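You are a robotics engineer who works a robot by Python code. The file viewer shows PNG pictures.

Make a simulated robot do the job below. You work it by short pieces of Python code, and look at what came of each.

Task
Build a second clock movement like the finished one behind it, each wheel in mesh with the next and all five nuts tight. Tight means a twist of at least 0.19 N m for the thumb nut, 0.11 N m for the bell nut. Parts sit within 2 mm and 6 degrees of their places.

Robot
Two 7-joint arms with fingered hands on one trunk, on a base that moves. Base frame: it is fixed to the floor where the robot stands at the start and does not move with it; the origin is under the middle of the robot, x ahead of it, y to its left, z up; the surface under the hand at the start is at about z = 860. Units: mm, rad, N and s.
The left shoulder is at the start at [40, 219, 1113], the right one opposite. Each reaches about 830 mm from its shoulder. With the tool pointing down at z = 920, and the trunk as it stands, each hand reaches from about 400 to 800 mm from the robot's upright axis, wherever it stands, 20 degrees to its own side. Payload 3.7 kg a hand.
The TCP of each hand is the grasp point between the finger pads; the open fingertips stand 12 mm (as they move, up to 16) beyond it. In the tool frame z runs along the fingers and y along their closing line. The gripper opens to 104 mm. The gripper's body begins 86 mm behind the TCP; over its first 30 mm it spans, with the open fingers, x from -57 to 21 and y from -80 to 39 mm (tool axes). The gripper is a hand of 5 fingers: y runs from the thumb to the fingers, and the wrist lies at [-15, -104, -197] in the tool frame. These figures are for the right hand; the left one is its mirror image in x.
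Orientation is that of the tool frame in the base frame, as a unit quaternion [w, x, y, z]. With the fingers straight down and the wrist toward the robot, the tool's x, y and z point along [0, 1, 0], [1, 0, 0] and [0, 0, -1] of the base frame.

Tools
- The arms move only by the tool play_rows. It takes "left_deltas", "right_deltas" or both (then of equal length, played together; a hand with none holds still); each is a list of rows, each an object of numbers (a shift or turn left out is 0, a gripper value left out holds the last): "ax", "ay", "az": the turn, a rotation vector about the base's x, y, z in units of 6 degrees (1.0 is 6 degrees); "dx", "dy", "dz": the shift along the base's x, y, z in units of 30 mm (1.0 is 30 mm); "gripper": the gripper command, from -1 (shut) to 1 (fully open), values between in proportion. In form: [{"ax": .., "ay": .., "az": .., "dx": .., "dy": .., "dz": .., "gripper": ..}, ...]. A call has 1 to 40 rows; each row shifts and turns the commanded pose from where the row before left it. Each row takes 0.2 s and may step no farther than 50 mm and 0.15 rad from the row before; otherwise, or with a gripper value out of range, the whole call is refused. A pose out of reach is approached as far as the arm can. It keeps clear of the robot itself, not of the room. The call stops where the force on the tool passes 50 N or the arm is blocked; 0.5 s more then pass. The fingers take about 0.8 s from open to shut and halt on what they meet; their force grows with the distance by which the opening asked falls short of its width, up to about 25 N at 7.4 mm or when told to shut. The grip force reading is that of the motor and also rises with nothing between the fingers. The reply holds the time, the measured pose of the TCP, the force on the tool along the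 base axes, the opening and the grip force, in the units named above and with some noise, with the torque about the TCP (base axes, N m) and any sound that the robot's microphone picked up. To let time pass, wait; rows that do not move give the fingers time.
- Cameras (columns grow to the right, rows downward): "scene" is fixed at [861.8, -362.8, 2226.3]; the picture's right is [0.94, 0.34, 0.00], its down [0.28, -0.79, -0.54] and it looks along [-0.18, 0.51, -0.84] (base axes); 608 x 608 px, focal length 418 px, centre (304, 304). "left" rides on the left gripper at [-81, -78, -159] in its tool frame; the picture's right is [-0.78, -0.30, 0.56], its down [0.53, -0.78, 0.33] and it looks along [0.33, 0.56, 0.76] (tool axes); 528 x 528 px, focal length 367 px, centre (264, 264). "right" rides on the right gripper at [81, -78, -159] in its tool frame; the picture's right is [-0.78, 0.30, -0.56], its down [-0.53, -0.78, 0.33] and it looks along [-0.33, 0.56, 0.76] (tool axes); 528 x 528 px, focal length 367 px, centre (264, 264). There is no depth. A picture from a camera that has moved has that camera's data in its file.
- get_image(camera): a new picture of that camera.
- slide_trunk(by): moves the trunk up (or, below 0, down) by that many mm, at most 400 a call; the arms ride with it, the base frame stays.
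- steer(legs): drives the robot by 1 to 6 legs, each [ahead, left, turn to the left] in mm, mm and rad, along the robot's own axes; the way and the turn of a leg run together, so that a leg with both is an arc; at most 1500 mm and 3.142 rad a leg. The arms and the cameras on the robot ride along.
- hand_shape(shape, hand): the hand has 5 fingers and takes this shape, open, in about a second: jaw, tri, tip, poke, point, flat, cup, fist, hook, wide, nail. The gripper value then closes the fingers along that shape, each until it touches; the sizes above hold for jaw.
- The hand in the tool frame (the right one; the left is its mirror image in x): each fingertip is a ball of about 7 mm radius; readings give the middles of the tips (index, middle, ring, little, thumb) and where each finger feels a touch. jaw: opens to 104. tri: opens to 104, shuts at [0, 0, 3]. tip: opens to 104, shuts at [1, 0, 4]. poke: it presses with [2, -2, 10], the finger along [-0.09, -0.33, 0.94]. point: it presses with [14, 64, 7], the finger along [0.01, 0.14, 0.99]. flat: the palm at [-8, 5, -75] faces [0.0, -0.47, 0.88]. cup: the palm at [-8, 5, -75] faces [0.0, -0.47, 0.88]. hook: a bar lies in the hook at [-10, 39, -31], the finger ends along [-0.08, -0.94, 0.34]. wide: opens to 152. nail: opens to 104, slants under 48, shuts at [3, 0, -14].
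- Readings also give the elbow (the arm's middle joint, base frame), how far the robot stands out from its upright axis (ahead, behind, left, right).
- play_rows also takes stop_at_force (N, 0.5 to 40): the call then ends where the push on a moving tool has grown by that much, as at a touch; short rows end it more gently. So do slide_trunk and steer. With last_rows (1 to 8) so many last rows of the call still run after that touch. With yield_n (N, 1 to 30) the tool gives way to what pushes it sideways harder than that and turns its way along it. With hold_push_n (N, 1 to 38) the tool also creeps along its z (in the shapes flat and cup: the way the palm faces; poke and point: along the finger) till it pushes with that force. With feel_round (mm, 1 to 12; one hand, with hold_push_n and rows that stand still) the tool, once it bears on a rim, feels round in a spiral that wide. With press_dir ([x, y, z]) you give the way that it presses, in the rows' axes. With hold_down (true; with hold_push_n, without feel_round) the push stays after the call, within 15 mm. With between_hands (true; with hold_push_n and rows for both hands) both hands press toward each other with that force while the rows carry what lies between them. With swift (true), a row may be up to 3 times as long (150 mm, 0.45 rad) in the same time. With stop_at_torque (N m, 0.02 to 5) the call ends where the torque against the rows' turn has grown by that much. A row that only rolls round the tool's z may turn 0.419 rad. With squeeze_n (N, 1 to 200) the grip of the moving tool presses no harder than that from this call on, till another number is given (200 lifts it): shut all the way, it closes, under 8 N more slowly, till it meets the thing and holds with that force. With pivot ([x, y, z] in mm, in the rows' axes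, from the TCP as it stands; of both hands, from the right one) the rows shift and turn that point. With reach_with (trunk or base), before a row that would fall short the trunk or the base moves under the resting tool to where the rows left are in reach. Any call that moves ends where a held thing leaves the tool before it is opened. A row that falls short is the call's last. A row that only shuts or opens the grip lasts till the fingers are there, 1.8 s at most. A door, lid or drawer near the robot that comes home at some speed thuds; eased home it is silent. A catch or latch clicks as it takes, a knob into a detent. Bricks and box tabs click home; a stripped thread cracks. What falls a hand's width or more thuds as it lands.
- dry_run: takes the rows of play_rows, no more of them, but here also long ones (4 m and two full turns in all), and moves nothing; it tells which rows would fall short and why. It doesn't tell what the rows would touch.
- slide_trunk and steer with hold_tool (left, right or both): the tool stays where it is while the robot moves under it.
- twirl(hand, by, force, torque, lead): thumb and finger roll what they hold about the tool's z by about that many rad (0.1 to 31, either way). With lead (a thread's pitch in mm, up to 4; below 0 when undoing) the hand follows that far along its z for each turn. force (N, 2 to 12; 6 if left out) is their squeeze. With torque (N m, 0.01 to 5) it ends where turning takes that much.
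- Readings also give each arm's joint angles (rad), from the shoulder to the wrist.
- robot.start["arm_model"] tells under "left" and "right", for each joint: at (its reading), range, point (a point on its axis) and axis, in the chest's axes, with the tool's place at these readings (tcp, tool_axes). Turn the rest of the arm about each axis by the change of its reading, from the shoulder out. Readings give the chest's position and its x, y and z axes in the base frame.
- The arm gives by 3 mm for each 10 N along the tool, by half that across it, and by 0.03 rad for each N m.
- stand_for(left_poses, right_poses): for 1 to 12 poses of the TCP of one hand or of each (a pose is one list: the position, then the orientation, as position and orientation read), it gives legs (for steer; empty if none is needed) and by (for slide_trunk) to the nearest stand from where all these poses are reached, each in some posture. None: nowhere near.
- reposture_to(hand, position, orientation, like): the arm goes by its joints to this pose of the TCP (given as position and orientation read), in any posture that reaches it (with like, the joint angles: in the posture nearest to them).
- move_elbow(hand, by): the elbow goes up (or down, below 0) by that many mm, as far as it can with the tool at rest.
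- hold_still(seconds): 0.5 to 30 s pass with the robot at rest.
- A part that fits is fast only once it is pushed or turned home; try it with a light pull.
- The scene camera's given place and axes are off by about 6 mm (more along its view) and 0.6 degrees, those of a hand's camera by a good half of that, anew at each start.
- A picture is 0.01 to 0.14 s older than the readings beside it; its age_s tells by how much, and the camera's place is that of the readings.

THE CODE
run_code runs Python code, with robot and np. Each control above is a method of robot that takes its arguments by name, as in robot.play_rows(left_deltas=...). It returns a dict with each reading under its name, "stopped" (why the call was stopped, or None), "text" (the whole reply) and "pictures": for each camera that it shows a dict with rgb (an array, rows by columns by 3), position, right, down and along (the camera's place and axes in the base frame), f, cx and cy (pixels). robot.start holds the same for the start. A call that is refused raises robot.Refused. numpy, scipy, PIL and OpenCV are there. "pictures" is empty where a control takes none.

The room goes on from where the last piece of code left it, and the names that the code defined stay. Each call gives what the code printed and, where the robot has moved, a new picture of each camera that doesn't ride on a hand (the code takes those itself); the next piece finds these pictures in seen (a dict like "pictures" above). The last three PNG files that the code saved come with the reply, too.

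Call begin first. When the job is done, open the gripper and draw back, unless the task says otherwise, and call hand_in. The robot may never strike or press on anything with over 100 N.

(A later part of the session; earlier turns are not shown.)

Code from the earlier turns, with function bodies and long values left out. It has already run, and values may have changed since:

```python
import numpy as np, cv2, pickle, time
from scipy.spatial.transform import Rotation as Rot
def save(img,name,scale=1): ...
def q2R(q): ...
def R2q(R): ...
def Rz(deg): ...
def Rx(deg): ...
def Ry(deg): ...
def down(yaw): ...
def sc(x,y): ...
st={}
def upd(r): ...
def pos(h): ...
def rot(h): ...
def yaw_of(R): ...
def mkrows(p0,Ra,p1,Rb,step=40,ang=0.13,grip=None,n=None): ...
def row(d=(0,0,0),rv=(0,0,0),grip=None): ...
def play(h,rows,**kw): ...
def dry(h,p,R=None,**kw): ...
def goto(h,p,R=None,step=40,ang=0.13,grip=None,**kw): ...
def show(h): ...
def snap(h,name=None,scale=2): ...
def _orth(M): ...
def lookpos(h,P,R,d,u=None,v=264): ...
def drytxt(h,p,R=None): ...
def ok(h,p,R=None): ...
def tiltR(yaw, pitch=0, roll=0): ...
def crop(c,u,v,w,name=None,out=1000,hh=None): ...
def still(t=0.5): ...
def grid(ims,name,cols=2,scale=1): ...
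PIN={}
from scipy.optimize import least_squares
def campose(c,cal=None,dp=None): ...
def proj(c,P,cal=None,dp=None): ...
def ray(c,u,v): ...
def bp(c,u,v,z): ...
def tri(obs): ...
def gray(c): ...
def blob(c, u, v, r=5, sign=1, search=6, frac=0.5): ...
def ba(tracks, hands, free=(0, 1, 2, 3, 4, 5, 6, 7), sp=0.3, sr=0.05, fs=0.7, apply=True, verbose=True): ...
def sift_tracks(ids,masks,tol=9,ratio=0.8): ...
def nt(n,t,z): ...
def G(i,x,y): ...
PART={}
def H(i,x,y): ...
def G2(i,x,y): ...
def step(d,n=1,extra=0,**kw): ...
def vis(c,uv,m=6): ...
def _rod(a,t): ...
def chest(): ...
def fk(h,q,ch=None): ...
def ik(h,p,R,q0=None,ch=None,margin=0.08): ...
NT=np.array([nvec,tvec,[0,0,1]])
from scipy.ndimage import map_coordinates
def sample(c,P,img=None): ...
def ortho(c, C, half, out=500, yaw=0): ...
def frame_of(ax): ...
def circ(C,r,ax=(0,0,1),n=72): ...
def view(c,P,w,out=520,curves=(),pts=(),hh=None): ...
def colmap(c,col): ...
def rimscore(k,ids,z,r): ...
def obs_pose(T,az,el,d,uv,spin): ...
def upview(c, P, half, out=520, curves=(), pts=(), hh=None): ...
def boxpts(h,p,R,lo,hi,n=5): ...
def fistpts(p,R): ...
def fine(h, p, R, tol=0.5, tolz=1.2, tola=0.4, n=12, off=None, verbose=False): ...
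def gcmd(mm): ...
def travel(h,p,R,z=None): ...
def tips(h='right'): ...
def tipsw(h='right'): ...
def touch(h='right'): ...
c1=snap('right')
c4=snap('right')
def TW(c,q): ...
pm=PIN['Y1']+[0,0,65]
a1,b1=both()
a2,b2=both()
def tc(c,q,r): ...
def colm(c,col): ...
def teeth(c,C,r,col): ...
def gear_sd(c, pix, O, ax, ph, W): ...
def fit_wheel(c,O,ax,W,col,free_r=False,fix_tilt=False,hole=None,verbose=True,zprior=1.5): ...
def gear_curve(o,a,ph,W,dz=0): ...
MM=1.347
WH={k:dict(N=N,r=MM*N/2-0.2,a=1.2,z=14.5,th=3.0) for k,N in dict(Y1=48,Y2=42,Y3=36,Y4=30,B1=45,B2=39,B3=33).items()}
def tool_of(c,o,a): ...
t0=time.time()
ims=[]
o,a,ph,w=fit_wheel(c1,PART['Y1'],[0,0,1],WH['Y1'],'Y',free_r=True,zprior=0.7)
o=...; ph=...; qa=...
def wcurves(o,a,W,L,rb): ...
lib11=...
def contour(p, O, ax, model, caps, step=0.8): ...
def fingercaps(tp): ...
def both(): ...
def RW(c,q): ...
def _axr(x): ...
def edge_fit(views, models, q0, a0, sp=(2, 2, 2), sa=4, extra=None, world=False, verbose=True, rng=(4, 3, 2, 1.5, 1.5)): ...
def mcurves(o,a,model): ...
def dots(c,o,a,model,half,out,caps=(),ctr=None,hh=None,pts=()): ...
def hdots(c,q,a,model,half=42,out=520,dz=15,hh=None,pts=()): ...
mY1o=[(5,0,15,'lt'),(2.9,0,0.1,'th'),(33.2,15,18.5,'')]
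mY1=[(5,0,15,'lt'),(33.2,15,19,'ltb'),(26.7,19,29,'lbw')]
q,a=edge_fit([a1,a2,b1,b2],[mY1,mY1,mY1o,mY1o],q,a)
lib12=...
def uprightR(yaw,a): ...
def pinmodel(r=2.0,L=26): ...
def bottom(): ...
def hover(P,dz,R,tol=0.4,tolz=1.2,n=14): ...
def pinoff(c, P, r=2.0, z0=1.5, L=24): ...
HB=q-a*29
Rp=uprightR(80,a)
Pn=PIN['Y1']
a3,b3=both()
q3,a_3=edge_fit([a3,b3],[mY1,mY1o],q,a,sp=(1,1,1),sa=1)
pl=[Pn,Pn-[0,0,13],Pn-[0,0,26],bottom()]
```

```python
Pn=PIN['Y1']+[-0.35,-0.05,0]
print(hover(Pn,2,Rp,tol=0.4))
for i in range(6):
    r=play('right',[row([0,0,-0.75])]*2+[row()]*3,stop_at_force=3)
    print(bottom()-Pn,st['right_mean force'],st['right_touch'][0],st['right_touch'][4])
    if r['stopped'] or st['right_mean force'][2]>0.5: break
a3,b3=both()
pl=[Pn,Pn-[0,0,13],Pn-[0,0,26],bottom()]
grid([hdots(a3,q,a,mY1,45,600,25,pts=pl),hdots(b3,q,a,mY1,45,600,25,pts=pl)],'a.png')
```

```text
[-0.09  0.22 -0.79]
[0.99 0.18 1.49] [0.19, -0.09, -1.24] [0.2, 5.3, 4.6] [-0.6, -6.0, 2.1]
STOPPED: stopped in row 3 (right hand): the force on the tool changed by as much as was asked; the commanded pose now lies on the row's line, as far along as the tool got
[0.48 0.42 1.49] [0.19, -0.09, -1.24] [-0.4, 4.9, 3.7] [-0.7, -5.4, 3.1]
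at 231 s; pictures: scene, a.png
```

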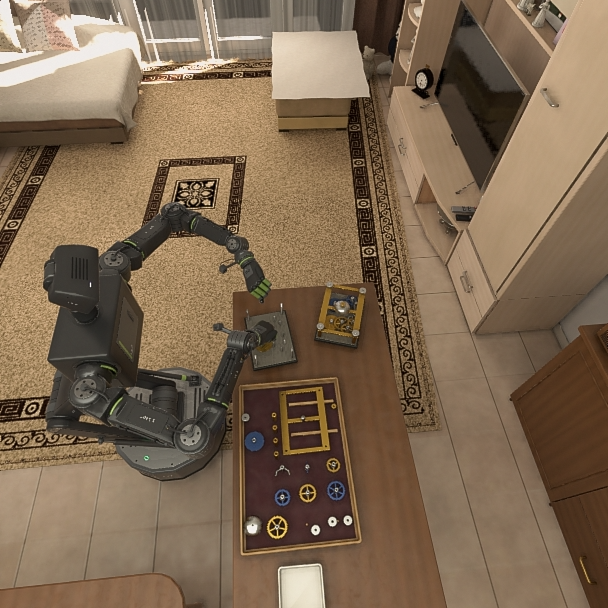

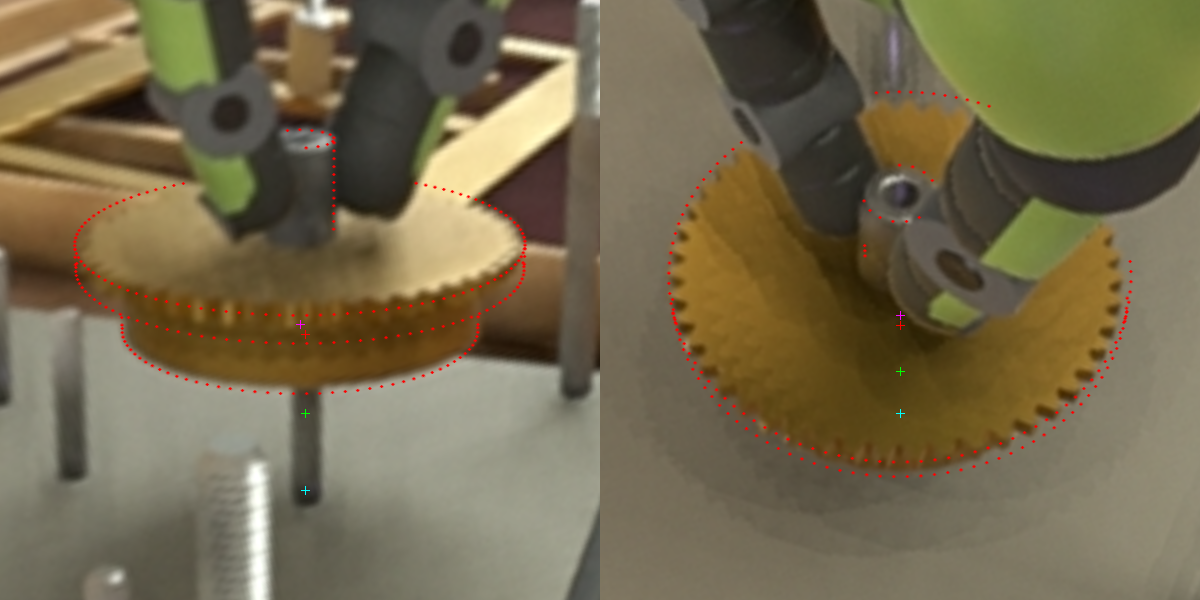

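```python
still(1); print(st['right_mean force'],st['right_ft_torque'],bottom()-Pn)
mY1o=[(5,0,15,'lt'),(2.9,0,0.1,'th'),(32.8,15,18.5,'t')]
q3,a_3=edge_fit([a3,b3],[mY1,mY1o],q,a,sp=(1,1,1),sa=1.5); print(q3-a_3*29-HB, RW(a3,q3-a_3*29)-Pn, a3['rR']@a_3*57.3)
for i in range(4):
    r=play('right',[row([0,0,-0.6])]*2+[row()]*3,stop_at_force=4); still()
    print(bottom()-Pn,st['right_mean force'],st['right_touch'][0],st['right_touch'][4])
    if r['stopped'] or st['right_mean force'][2]>2: break
a3,b3=both()
pl=[Pn,Pn-[0,0,13],Pn-[0,0,26],bottom()]
grid([hdots(a3,q,a,mY1,45,600,25,pts=pl),hdots(b3,q,a,mY1,45,600,25,pts=pl)],'a.png')
```

```text
[0.01, 0.02, -1.46] [0.01, -0.02, -0.01] [0.78 0.42 1.59]
top [ 0.02  0.64 -1.57] lean deg [-4.62  1.92]
[ 1.81  0.51 -0.16] [-1.02  1.33  1.64] [ 3.27 -1.62 57.18]
[-0.62  0.52  1.39] [0.37, 0.35, 0.06] [-0.6, 4.8, 3.4] [-1.1, -6.5, 3.0]
[-0.86  0.82  0.89] [0.54, -0.51, 2.62] [-0.2, 5.6, 4.5] [-1.3, -7.1, 3.2]
at 236 s; pictures: scene, a.png
```

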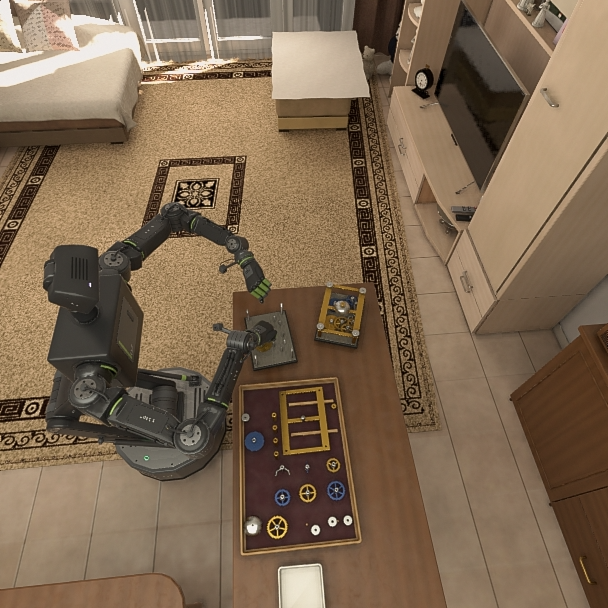

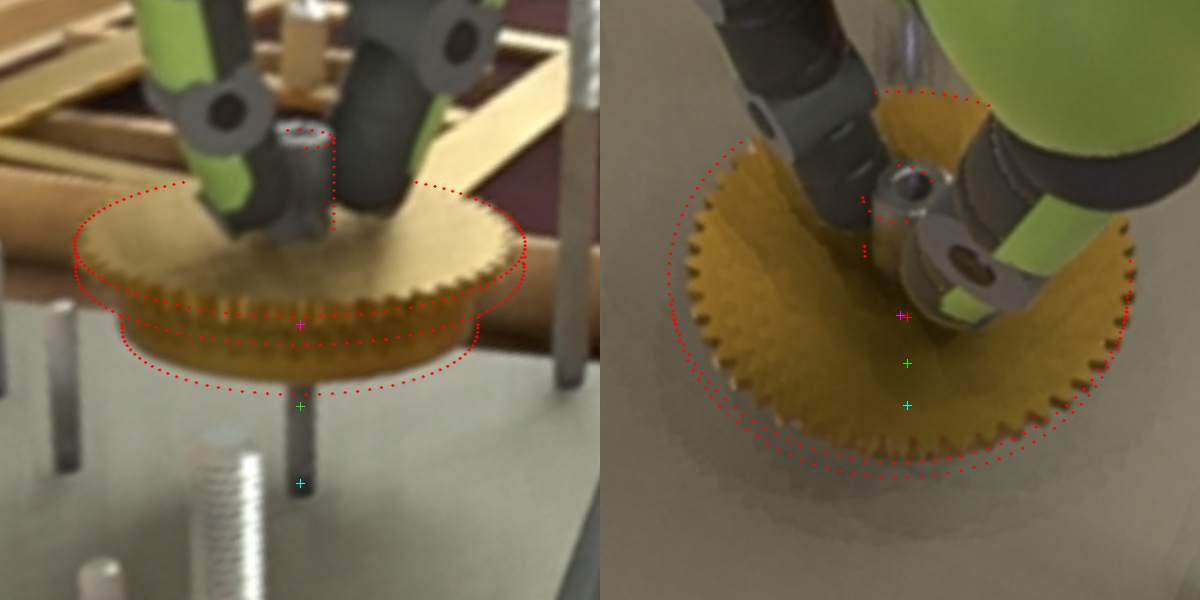

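```python
play('right',[row([0,0,4])]*3); a4,b4=both()
q4,a_4=edge_fit([a4,b4],[mY1,mY1o],q,[-0.08,0.03,-1],sp=(1,1,1),sa=3); print(q4-a_4*29-HB)
pv=campose(a4)[0]+ray(a4,215,105)*235; print(pv,NT@pv,NT@pos('left'))
Rv=down(80); pt=pv+[0,0,28]
fp=fistpts(pos('left'),rot('left')); print('clear',np.linalg.norm((fp-pt)[:,:2],axis=1).min(),drytxt('right',pt,Rv))
grid([hdots(a4,q4,a_4,mY1,45,600,25),hdots(b4,q4,a_4,mY1,45,600,25),upview(a4,PIN['B1']-[0,0,5],12,600,pts=[PIN['B1']],curves=[circ(PIN['B1']-[0,0,3],2.5)]),upview(a4,PIN['B2']-[0,0,5],12,600,pts=[PIN['B2']],curves=[circ(PIN['B2']-[0,0,3],2)])],'a.png')
```

```text
top [-1.37  0.1  -1.02] lean deg [-2.3  1.3]
[-0.76  0.29  0.47]
[ 470.83  253.98 1050.48] [ 534.05   31.2  1050.48] [600.28 126.68 999.7 ]
clear 66.46999886649836 every row is in reach
at 237 s; pictures: scene, a.png
```

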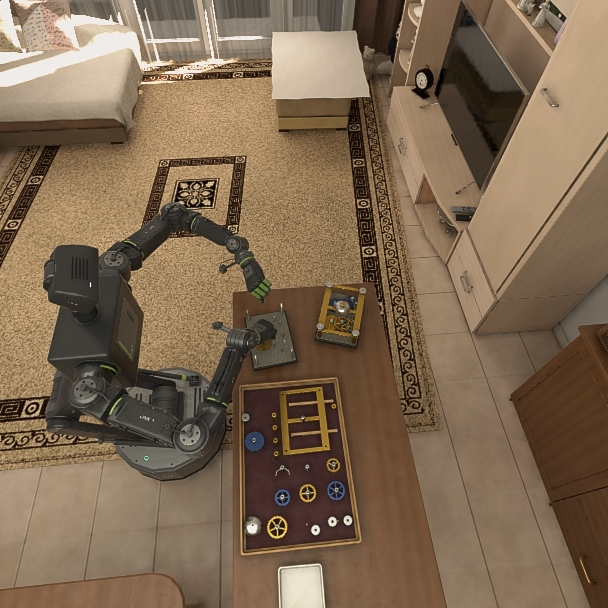

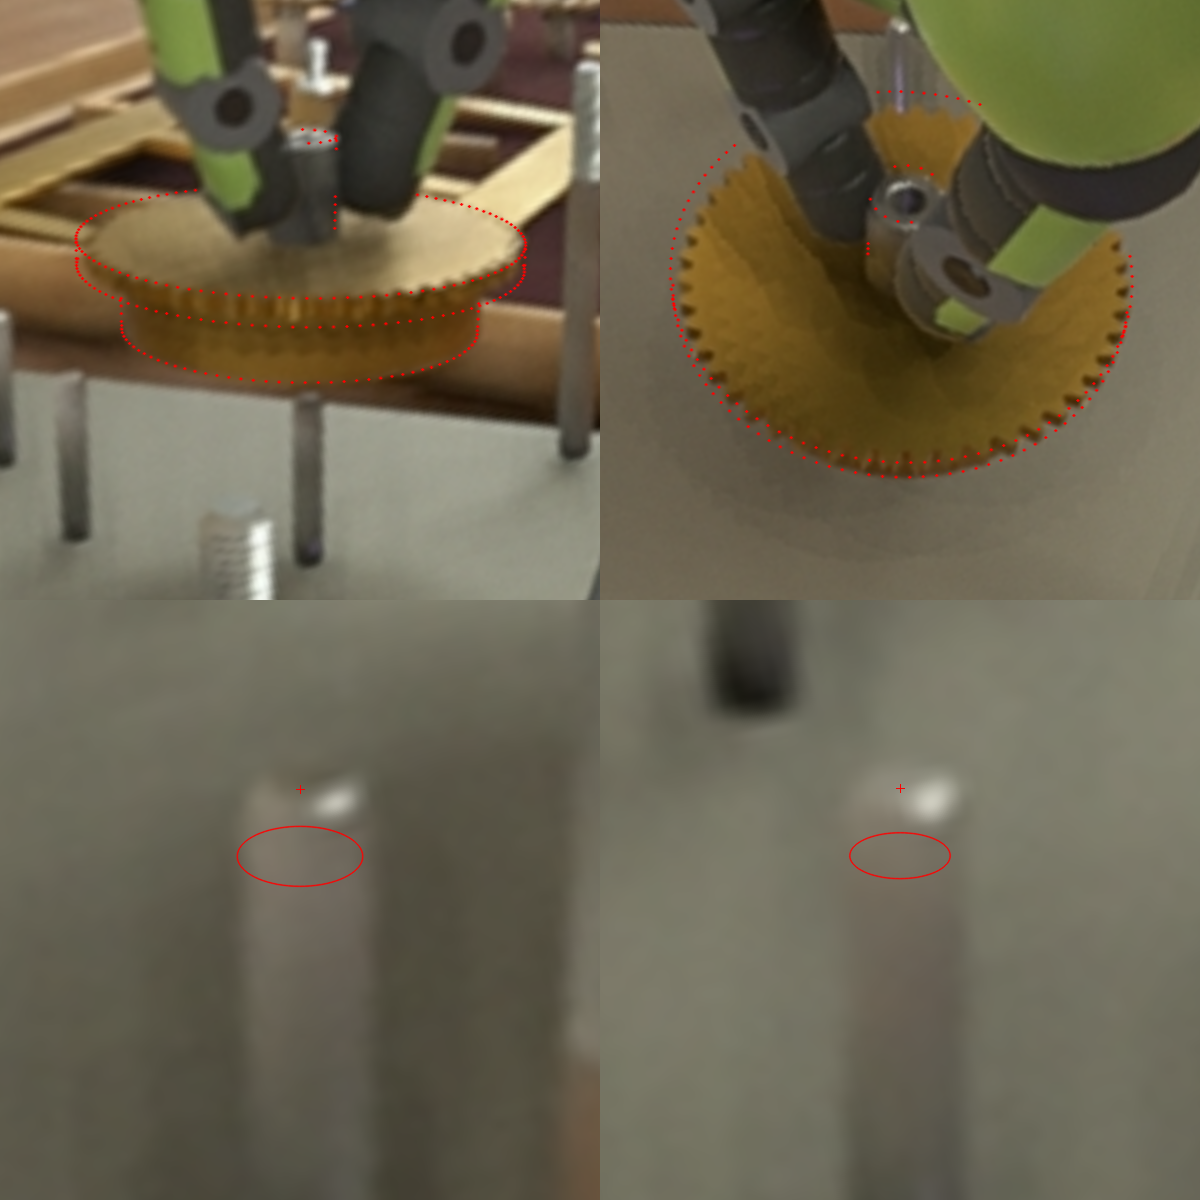

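```python
goto('right',[510,225,1000],down(50),step=20)
Rv=Rot.from_rotvec(np.radians(12)*np.array([np.cos(np.radians(50)),np.sin(np.radians(50)),0])).as_matrix()@down(50)
print(Rv[:,2])
pt=np.array([475,240,1085.]); print(drytxt('right',pt,Rv))
goto('right',pt,Rv,step=20); a5,b5=both()
q5,a_5=edge_fit([a5,b5],[mY1[:2]+[(26.7,19,29,'lw')],mY1o],q4,a_4,sp=(1,1,1),sa=3)
o=RW(a5,q5);ax=a5['rR']@a_5
grid([upview(a5,o-ax*25,40,780,hh=25),upview(a5,o-ax*25,40,780,[circ(o-ax*29,26.7,ax),circ(o-ax*29,3,ax),circ(o-ax*19,33,ax)],hh=25)],'a.png')
```

```text
[-0.16  0.13 -0.98]
every row is in reach
top [-2.58  0.   -1.44] lean deg [-3.75  1.46]
at 240 s; pictures: scene, a.png
```

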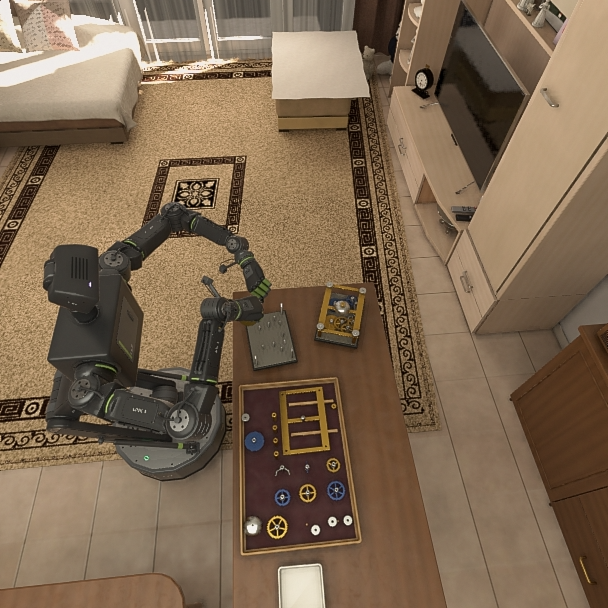

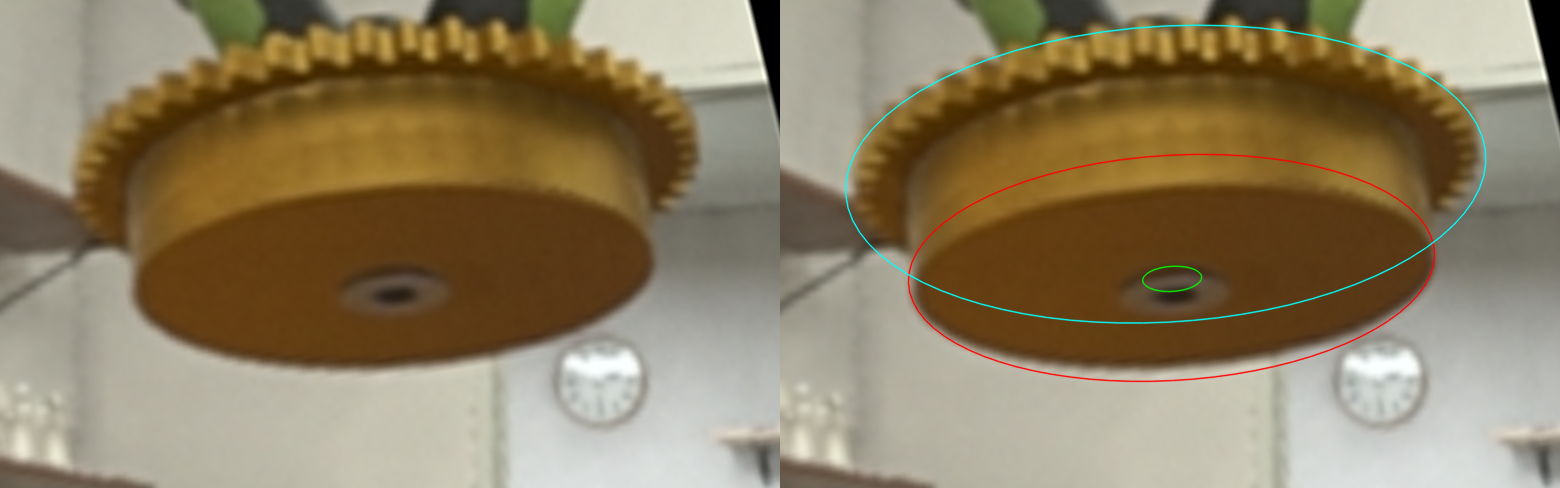

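```python
goto('right',[510,225,1000],down(50),step=20); goto('right',pm,down(80),step=20)
play('right',[row(grip=-1),row(),row([0,0,0.1]),row(),row()],squeeze_n=20); show('right'); print(touch(),tips())
for by in (-2,-2,-2,-3,-3,4,4,4):
    p=pos('right'); pl_=pos('left'); j=np.array(st['right_joint angles']); ch=np.array(st['chest position'])
    r=upd(robot.slide_trunk(by=by)); still(); print(by,pos('right')-p,pos('left')-pl_,np.array(st['chest position'])-ch,np.round((np.array(st['right_joint angles'])-j)*1000))
```

```text
STOPPED: stopped in row 4 (right hand): the held thing left the tool; the commanded pose is now the measured one
right pos [516.8 233.5 976.3] yaw 80.0 zaxis [-0.002, -0.002, -1.0] F [0.5, -0.4, -1.0] T [0.0, 0.01, 0.01] gap 0.0 gf 20.4
{'right_touch': [[0.2, 4.9, 4.3], None, None, None, [-1.0, -5.7, 3.2]]} [[ 1.8  5.1  3.8]
 [-1.  -6.1  3.8]]
-2 [-0.7 -0.7 -3.3] [ 0.5  2.8 -1.2] [0. 0. 0.] [-3.  1. -2.  6. -3.  3.  2.]
-2 [ 0.4  1.4 -0.4] [ 0.2  0.1 -2.8] [-0.5  0.7 -2.7] [ 3. -1.  0. -6.  3. -3. -2.]
-2 [ 0.4 -1.4 -1.9] [ 0.2 -1.5 -1.8] [-0.1  0.   0. ] [-3.  0. -1.  2. -3.  3.  0.]
-3 [-0.2 -0.3 -4. ] [-0.9  0.2 -3. ] [-0.3  0.  -4.4] [ 2.  1.  1.  2.  1. -3.  2.]
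-3 [-0.3  0.8 -2.8] [ 1.4  0.2 -3.7] [-0.1 -0.2 -5. ] [ 5. -1. -1. -2.  6.  1. -2.]
4 [ 0.1 -0.1  3.2] [-1.4 -0.6  4.5] [-0.1  1.4  5.7] [-4. -2.  0. -2. -2.  0.  0.]
4 [0.5 1.6 4.7] [-0.7  0.3  3.2] [ 0.7 -1.1  2.8] [ 4.  2.  1.  0.  2. -1.  0.]
4 [-0.9 -0.7  4. ] [ 0.2 -0.4  5. ] [ 1.  -0.9  5.8] [-5.  0.  0.  2. -6.  1.  2.]
at 255 s; pictures: scene
```

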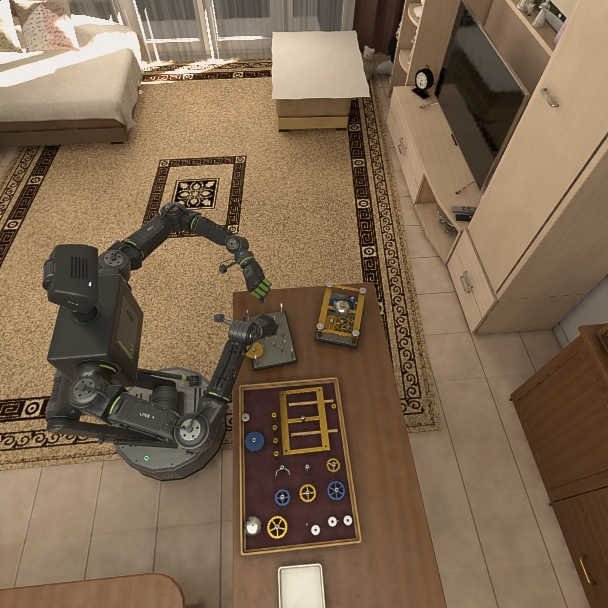

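```python
print(st.get('text')[-600:])
play('right',[row(grip=-0.5)])
goto('right',[530,200,1000],down(50),step=20); a6,b6=both()
grid([upview(a6,np.array([500,205,895.]),75,780),upview(b6,np.array([500,205,895.]),75,780)],'a.png')
save(b6['rgb'],'b.png',1.5)
```

```text
, 0.23, -0.09]
right_ft_torque: [-0.02, -0.01, 0.05]
right_finger_gap: 0.0
right_finger_force: 20.0
right_shape: tip
right_fingertips: [[1.7, 4.0, 4.0], [-9.4, -2.4, -58.0], [-25.1, -5.5, -66.3], [-37.2, -5.4, -71.4], [-4.5, -2.8, 1.5]]
right_joint angles: [1.606, 0.503, -1.449, 1.665, 1.464, -1.086, 0.246]
right_elbow: [501.3, -150.9, 1130.1]
trunk travel left (down, up): [-355.0, 117.0]
robot x, y, heading: [51.0, 25.3, 0.448]
stands out: [572.0, 371.0, 546.0, 431.0]
chest position: [58.9, 14.8, 1121.8]
chest axes: [[0.9009, 0.4339, -0.0003], [-0.4339, 0.9009, 0.0091], [0.0042, -0.008, 1.0]]
at 258 s; pictures: scene, a.png, b.png
```

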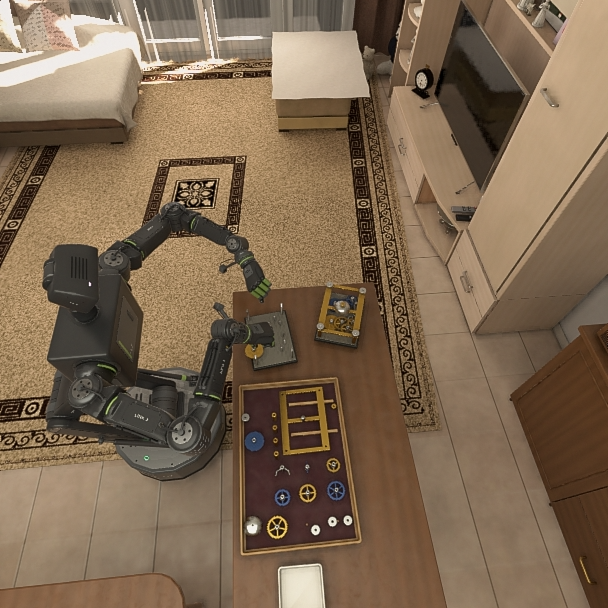

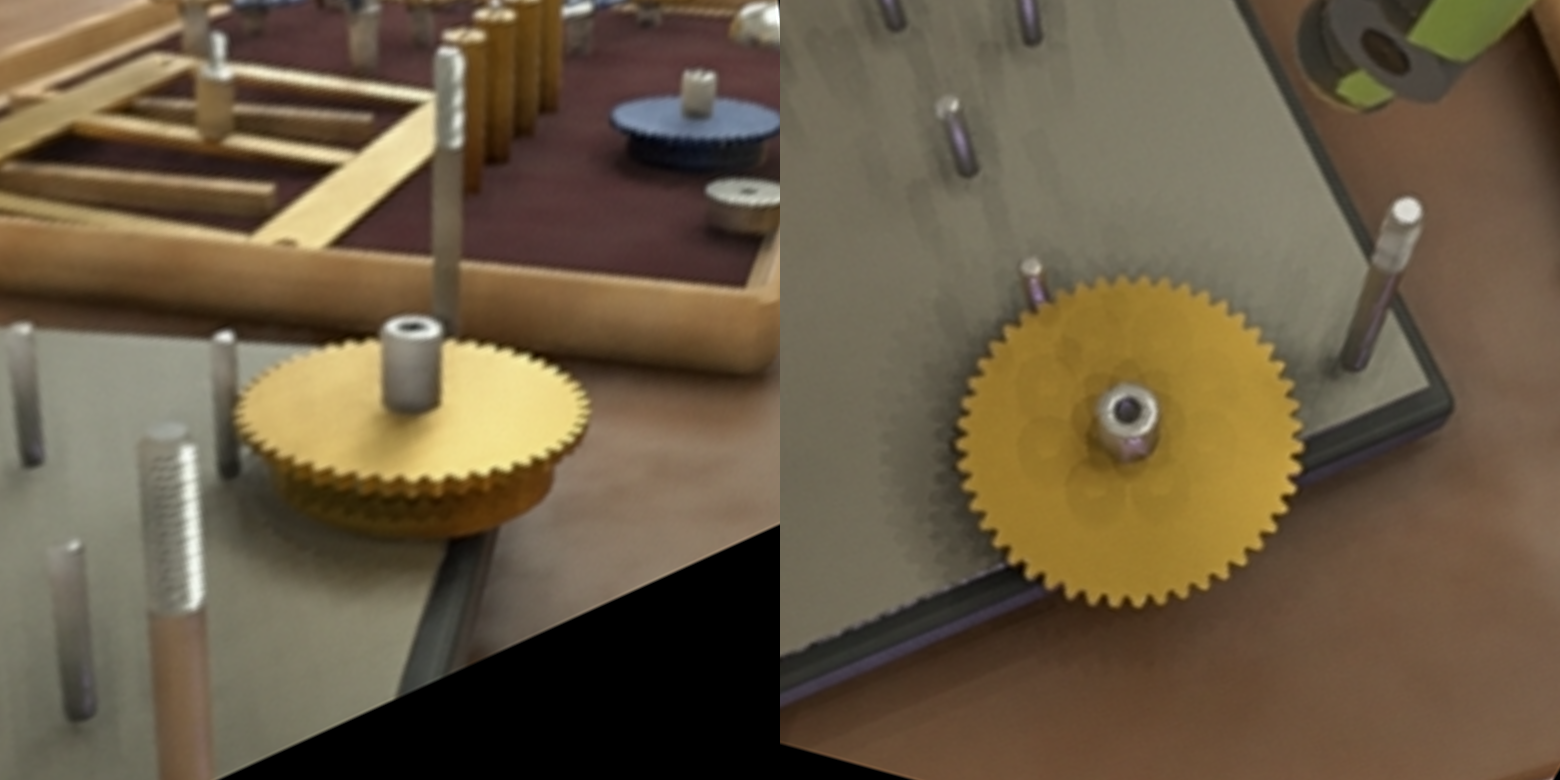

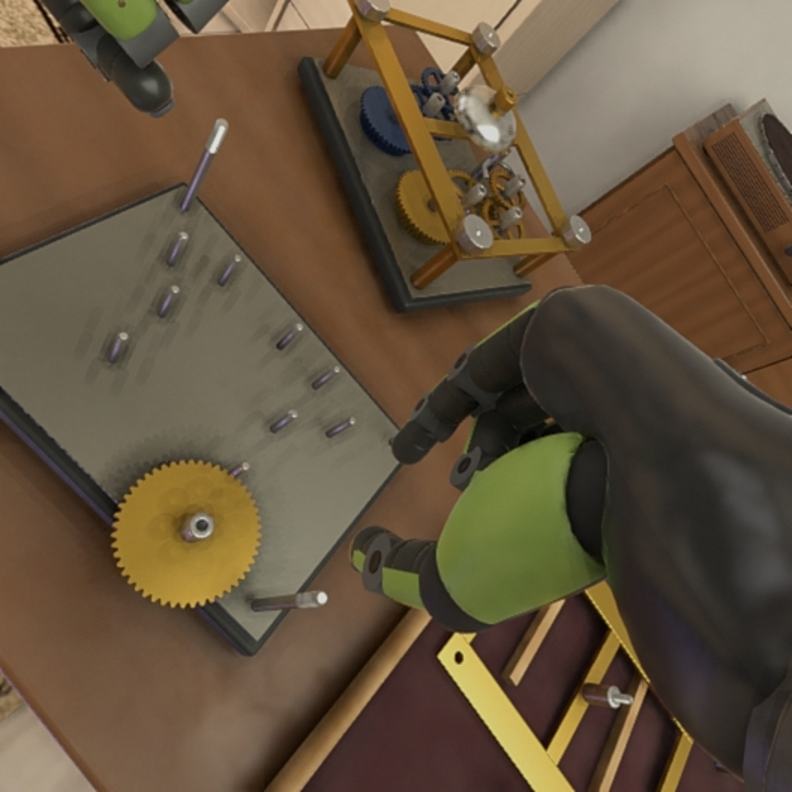

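```python
P0=bp(b6,200.5/1.5,526/1.5,913); hb=blob(b6,*proj(b6,P0),r=4,sign=-1,search=3)
mY1=[(5.4,0,15,'lt'),(33.0,15,18.5,'ltb'),(26.4,18.5,29.3,'lbw')]
mY1o=[(5.4,0,15,'lt'),(2.7,0,0.1,'th'),(33.0,15,18.5,'')]
o,ax=edge_fit([a6,b6],[mY1,mY1o],bp(b6,*hb,913),[0,0,1],world=True,extra=lambda q,a:(proj(b6,q)-hb)/0.2)
for kk in ('Y2','B1','B2','B3','F'): print(kk,blob(b6,*proj(b6,PIN[kk]),r=3.3,search=4)-proj(b6,PIN[kk]))
Y1now=o
upd(robot.hand_shape(shape='tri',hand='right')); play('right',[row(grip=-0.55)]); print(st['right_fingertips'])
Rg=down(88); pg=o+[0,0,-2.2]-Rg@np.array([0,-1,0])
goto('right',pg+[0,0,55],Rg,step=20); goto('right',pg+[0,0,15],Rg,step=15,stop_at_force=4); fine('right',pg+[0,0,15],Rg,tol=1); a7,b7=both()
grid([dots(a6,o,ax,mY1,42,520),upview(a7,o+[0,0,15],60,520),upview(b7,o,60,520,pts=[o])],'a.png',3)
```

```text
top [489.15 210.82 912.65] lean deg [ 0.72 -0.35]
Y2 [-0.69  0.29]
B1 [0.14 0.76]
B2 [0.05 0.96]
B3 [-0.16  1.03]
F [0.03 0.95]
[[9.5, 18.9, 4.2], [-9.2, 18.9, 4.4], [-25.1, -7.0, -55.8], [-35.9, -8.6, -61.4], [-0.8, -21.1, 3.5]]
at 268 s; pictures: scene, a.png
```

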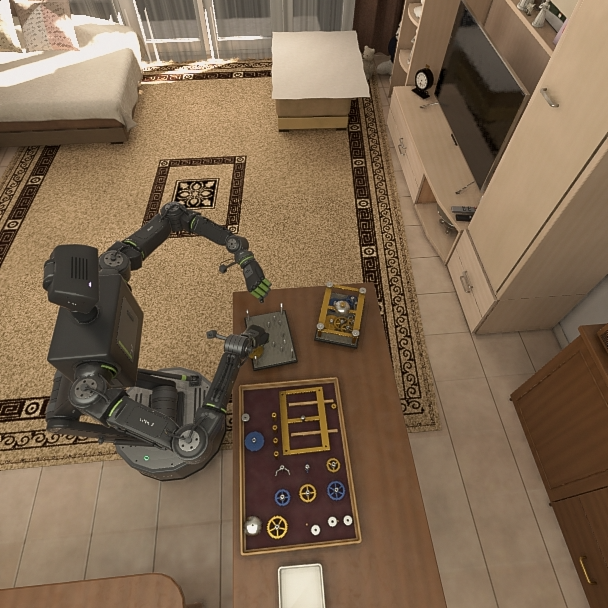

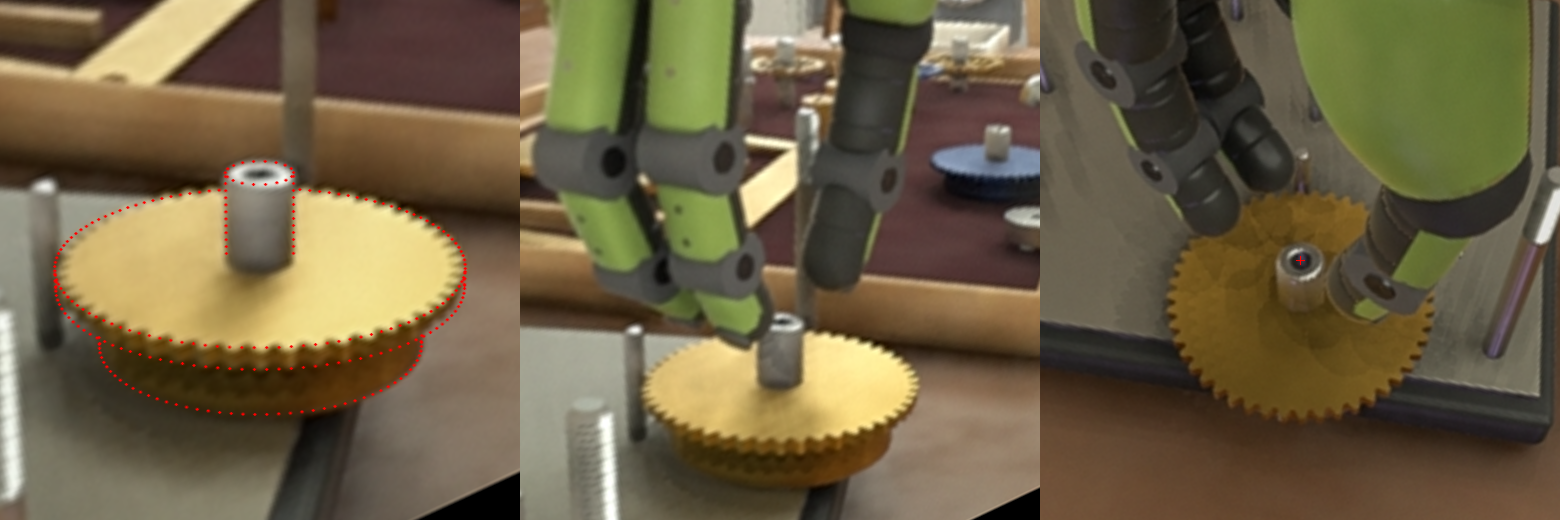

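```python
pg=o+[0,0,-2.2]
goto('right',pg+[0,0,1],Rg,step=5,stop_at_force=4); print(fine('right',pg,Rg,tol=0.6,tolz=0.8))
r=play('right',[row(grip=-1),row(),row(),row()],squeeze_n=8); show('right'); print(touch(),st['right_fingertips'])
a7,b7=both()
play('right',[row([0,0,1.5])]*3+[row()]*3); show('right'); print(touch(),st['right_fingertips'],st['right_mean force'])
a8,b8=both()
q,a=edge_fit([a8,b8],[mY1,mY1o],[0,0,-2],[0,0,-1])
grid([upview(b7,b7['rp'],42,520),hdots(a8,q,a,mY1),hdots(b8,q,a,mY1)],'a.png',3)
```

```text
[ 0.35 -0.48  0.35]
right pos [488.9 211.1 909.8] yaw 88.1 zaxis [0.0, 0.002, -1.0] F [0.2, -0.4, 0.4] T [0.01, 0.0, -0.02] gap 2.0 gf 7.9
{'right_touch': [[4.3, 4.0, 4.1], [-5.3, 3.9, 4.1], None, None, [0.6, -3.9, 2.8]]} [[8.3, 7.7, 4.1], [-9.1, 8.0, 4.2], [-25.1, -7.2, -61.9], [-36.1, -7.7, -66.5], [0.1, -10.4, 3.1]]
right pos [489.8 209.9 914.6] yaw 88.1 zaxis [0.0, 0.002, -1.0] F [-0.6, -1.2, -1.9] T [0.0, 0.03, 0.05] gap 1.9 gf 7.7
{'right_touch': [[4.3, 4.1, 3.0], [-5.1, 3.9, 3.0], None, None, [-0.2, -3.9, 3.3]]} [[8.3, 7.7, 4.1], [-9.3, 7.0, 3.7], [-25.3, -5.0, -64.6], [-36.8, -6.2, -70.0], [0.1, -10.4, 3.1]] [-0.55, -0.3, -1.72]
top [-2.79  0.56 -0.05] lean deg [-3.79  3.5 ]
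at 277 s; pictures: scene, a.png
```

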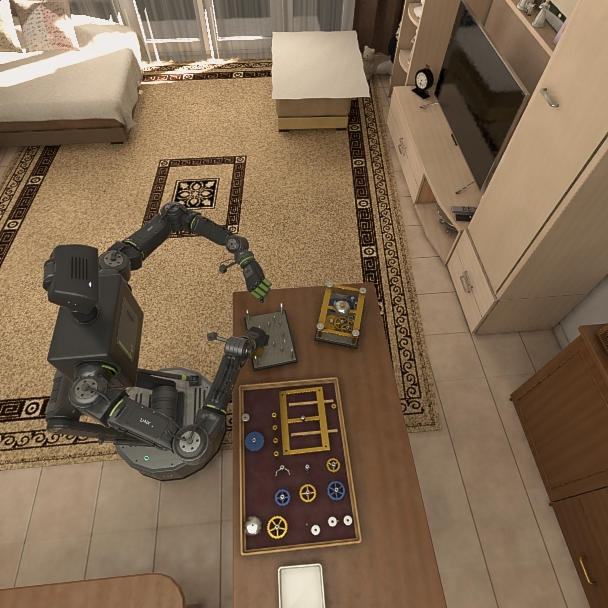

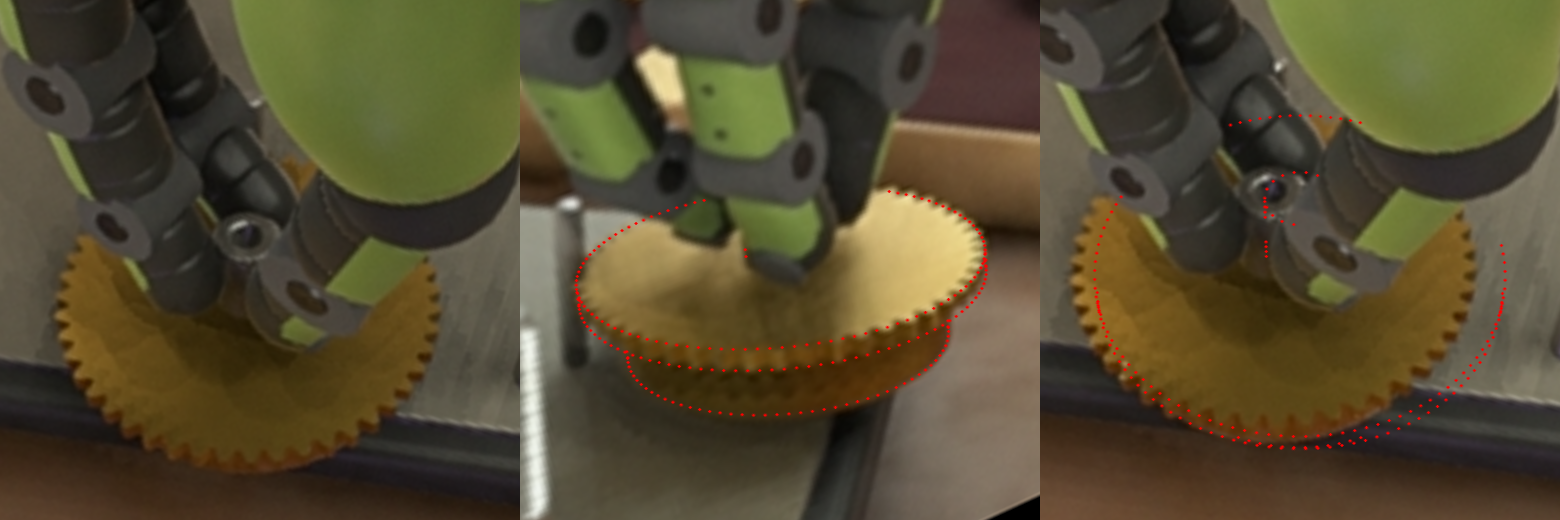

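```python
lib13=r'''
def edge_score(views,models,q,a,world=False):
    s=0
    for c,m in zip(views,models):
        if '_im' not in c: c['_im']=cv2.GaussianBlur(np.sqrt(np.asarray(c['rgb'],np.float32)+10),(0,0),0.6)
        tp,tR=(np.zeros(3),np.eye(3)) if world else (c['rp'],c['rR'])
        L,T,Wt=contour(tR.T@(campose(c)[0]-tp),q,a,m,[] if world else fingercaps(c['rt']))
        uv=proj(c,tp+(q+L)@tR.T); t=proj(c,tp+(q+L+T*0.05)@tR.T)-uv; t/=np.linalg.norm(t,axis=1)[:,None]+1e-9; n=np.stack([-t[:,1],t[:,0]],1)
        f=lambda S:np.stack([map_coordinates(c['_im'][...,k],[S[:,1]-.5,S[:,0]-.5],order=1,mode='nearest') for k in range(3)],-1)
        g=f(uv+n*.7)-f(uv-n*.7); gm=g.mean(-1,keepdims=True); g=np.sqrt(gm[...,0]**2+4*((g-gm)**2).sum(-1))
        s+=(np.clip(g,0,1.5)*Wt).sum()/Wt.sum()
    return s/len(views)
def fingercaps(tp):
    out=[]
    for j in (0,1):
        i=np.array(tp[j],float)
        if i[2]>-25: out+=[(i,i+[1,9,-15],7.6),(i+[1,9,-15],i+[3,18,-45],10)]
    t=np.array(tp[4],float)
    return out+[(t,t+[3,-9,-17],8),(t+[3,-9,-17],t+[6,-22,-55],11)]
def touch_center():
    T=[np.array(t) for t in st['right_touch'] if t is not None]
    if len(T)==3:
        A=np.array([2*(T[i]-T[0])[:2] for i in(1,2)]); b=np.array([T[i][:2]@T[i][:2]-T[0][:2]@T[0][:2] for i in(1,2)]); return np.linalg.solve(A,b)
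    return np.mean(T,0)[:2]
def holepix(b,q,r=4,search=5): return blob(b,*proj(b,RW(b,q)),r=r,sign=-1,search=search)
def measure(lefts,owns,mL,mO,q0,starts=None,hr=4,sp=(1.2,1.2,1.5)):
    hs=[holepix(b,q0,r=hr) for b in owns]; ex=lambda q,a:np.concatenate([(proj(b,RW(b,q))-h)/0.35 for b,h in zip(owns,hs)])
    V=lefts+owns; Ms=[mL]*len(lefts)+[mO]*len(owns); best=[]
    for s in ([(0,0),(3,3),(-3,3),(3,-3),(-3,-3),(0,6)] if starts is None else starts):
        q,a=edge_fit(V,Ms,q0,[np.radians(s[0]),np.radians(s[1]),-1],sp=sp,sa=5,extra=ex,verbose=False); best.append((edge_score(V,Ms,q,a),q,a))
    best.sort(key=lambda t:-t[0])
    for s,q,a in best[:2]: print('score %.3f'%s,'top',q,'lean',np.degrees(a[:2]))
    return best[0][1:]
'''
open('/workdir/lib13.py','w').write(lib13); exec(lib13)
play('right',[row([0,0,8])]*4); goto('right',pm,down(88),step=15)
a1,b1=both(); goto('right',pm,down(0),ang=0.1); a2,b2=both(); print(touch(),touch_center())
t0=time.time()
mY1o=[(5.4,0,15,'t'),(32.7,15,18.5,'t')]
q,a=measure([a1,a2],[b1,b2],mY1,mY1o,[*touch_center(),-2.5]); print(time.time()-t0)
grid([hdots(a1,q,a,mY1),hdots(a2,q,a,mY1),hdots(b2,q,a,mY1o)],'a.png',3)
```

```text
{'right_touch': [[3.1, 4.3, 4.0], [-5.1, 4.0, 4.1], None, None, [-1.2, -3.8, 3.1]]} [-0.89  1.23]
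score 1.149 top [ 0.45  1.39 -1.69] lean [-0.34  0.78]
score 1.148 top [ 0.46  1.35 -1.69] lean [-0.37  0.81]
3.6325020790100098
at 284 s; pictures: scene, a.png
```

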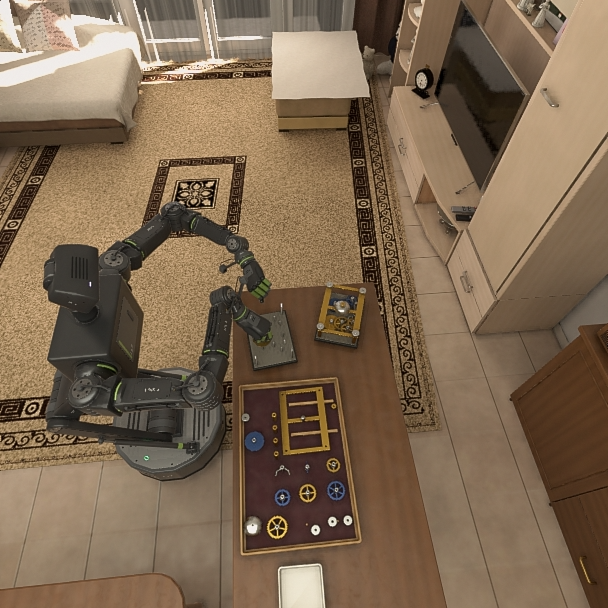

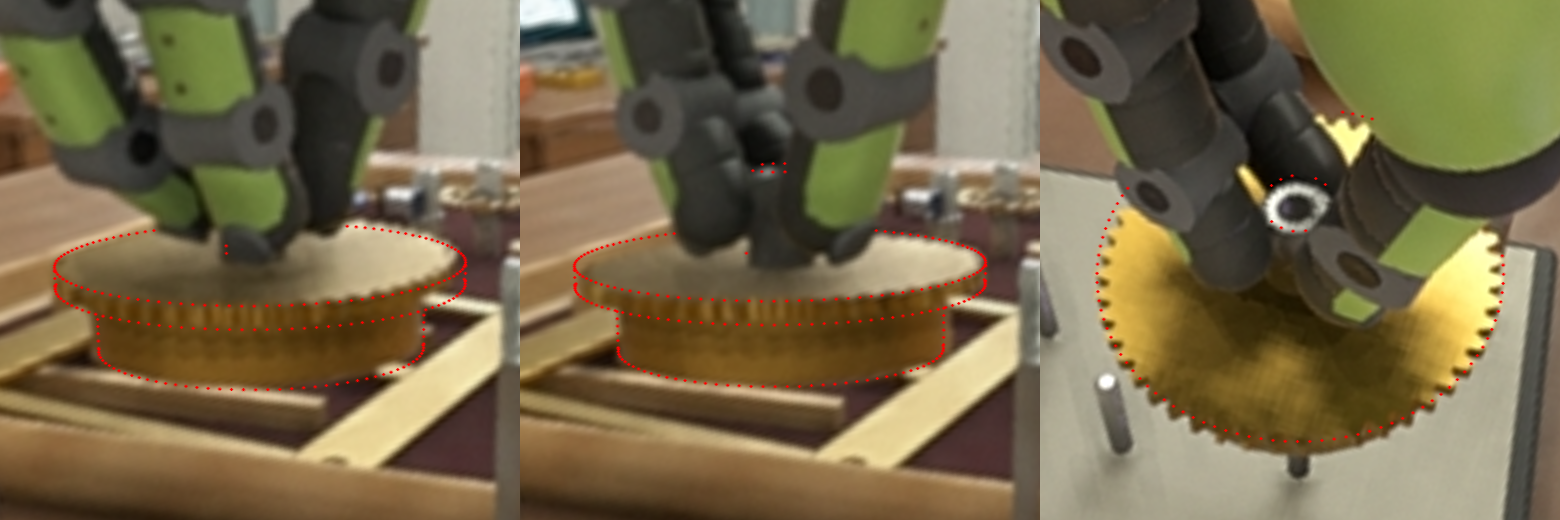

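```python
lib14=r'''
def lat_fit(c,m,q,a,L,hole=False,hr=4):
    # sideways offset of the part's foot in this one view, against the pose (q,a)
    ex=None
    if hole:
        h=holepix(c,q,r=hr,search=4); ex=lambda q_,a_:(proj(c,RW(c,q_))-h)/0.35
    best=max(((edge_score([c],[m],*r),i,r) for i,r in enumerate([edge_fit([c],[m],q,a+d,sp=(1,1,1),sa=2.5,extra=ex,verbose=False,rng=(3,2,1.5,1.5)) for d in ([0,0,0],[.03,.03,0],[-.03,-.03,0],[.03,-.03,0],[-.03,.03,0])])))
    q2,a2=best[2]; b0=RW(c,q-a*L); b1=RW(c,q2-a2*L); p=campose(c)[0]
    los=(b0-p)*[1,1,0]; los/=np.linalg.norm(los); rt=np.cross(los,[0,0,1])
    return (b1-b0)@rt,np.degrees((c['rR']@a2)@rt),q2,a2
def align(P,mL,mO,q,a,L,rp=2.25,zl=(2,24),zo=(18,25),name='a.png',half=42,hr=4,out=520):
    A,B=both(); rows=[];rhs=[];ims=[]
    for c,m,zz in((A,mL,zl),(B,mO,zo)):
        db,lean,q2,a2=lat_fit(c,m,q,a,L,hole=c is B,hr=hr); dp,rt=pinoff(c,P,rp,*zz)
        print(c['hand'],'pin %.2f foot %.2f lean %.1f az %.0f'%(dp,db,lean,np.degrees(np.arctan2(rt[1],rt[0]))+90),'dq',q2-q)
        rows.append(rt[:2]);rhs.append(dp-db)
        ims.append(hdots(c,q2,a2,m,half,out,L,pts=[P+rt*(dp+s*rp)-[0,0,z] for z in zz for s in(-1,1)]))
    M=np.array(rows); d=np.linalg.solve(M.T@M+0.08*np.eye(2),M.T@np.array(rhs)); print('shift',d)
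    if name: grid(ims,name)
    return np.array([*d,0])
def mf(): return np.array(st['right_mean force'],float)
def peck(P,R,F0,zc=1.0,n=5,depth=2.0,dith=0.35,f=2.2):
    for i in range(n):
        T=P+(np.array([np.cos(2.4*i),np.sin(2.4*i),0])*dith*np.sqrt(i) if i else 0)
        if bottom()[2]-P[2]<zc+1.2: play('right',[row([0,0,1.3])]*2+[row()]*2)
        hover(T,zc+2.2,R,tol=0.35,tolz=0.8,n=12); b0=bottom()-P
        r=upd(robot.play_rows(right_deltas=[row([0,0,-0.5])]*int(np.ceil((b0[2]-zc+depth+1)/0.5))+[row()]*2,stop_at_force=f)); still(); b=bottom()-P; F=mf()-F0
        print('peck',i,'from',b0,'to',b,'F',F,'stop' if r['stopped'] else '')
        if b[2]<zc-1.3 and F[2]<2.0: return True
    return False
'''
open('/workdir/lib14.py','w').write(lib14); exec(lib14)
LL=29.6; HB=q-a*LL; Rp=uprightR(88,a); Pn=PIN['Y1'].copy()
goto('right',pm,Rp,ang=0.1); hover(Pn,25,Rp,tol=0.8)
d=align(Pn,mY1,mY1o,q,a,LL,2.5,zo=(20,25),half=45,out=700); F0=mf(); print(F0)
```

```text
left pin -0.10 foot -0.99 lean -1.3 az -41 dq [-1.3   1.08 -0.94]
right pin -0.10 foot 1.70 lean -1.8 az 43 dq [-1.63  0.64 -0.03]
shift [-1.86  0.54]
[ 0.11 -0.11 -1.41]
at 289 s; pictures: scene, a.png
```

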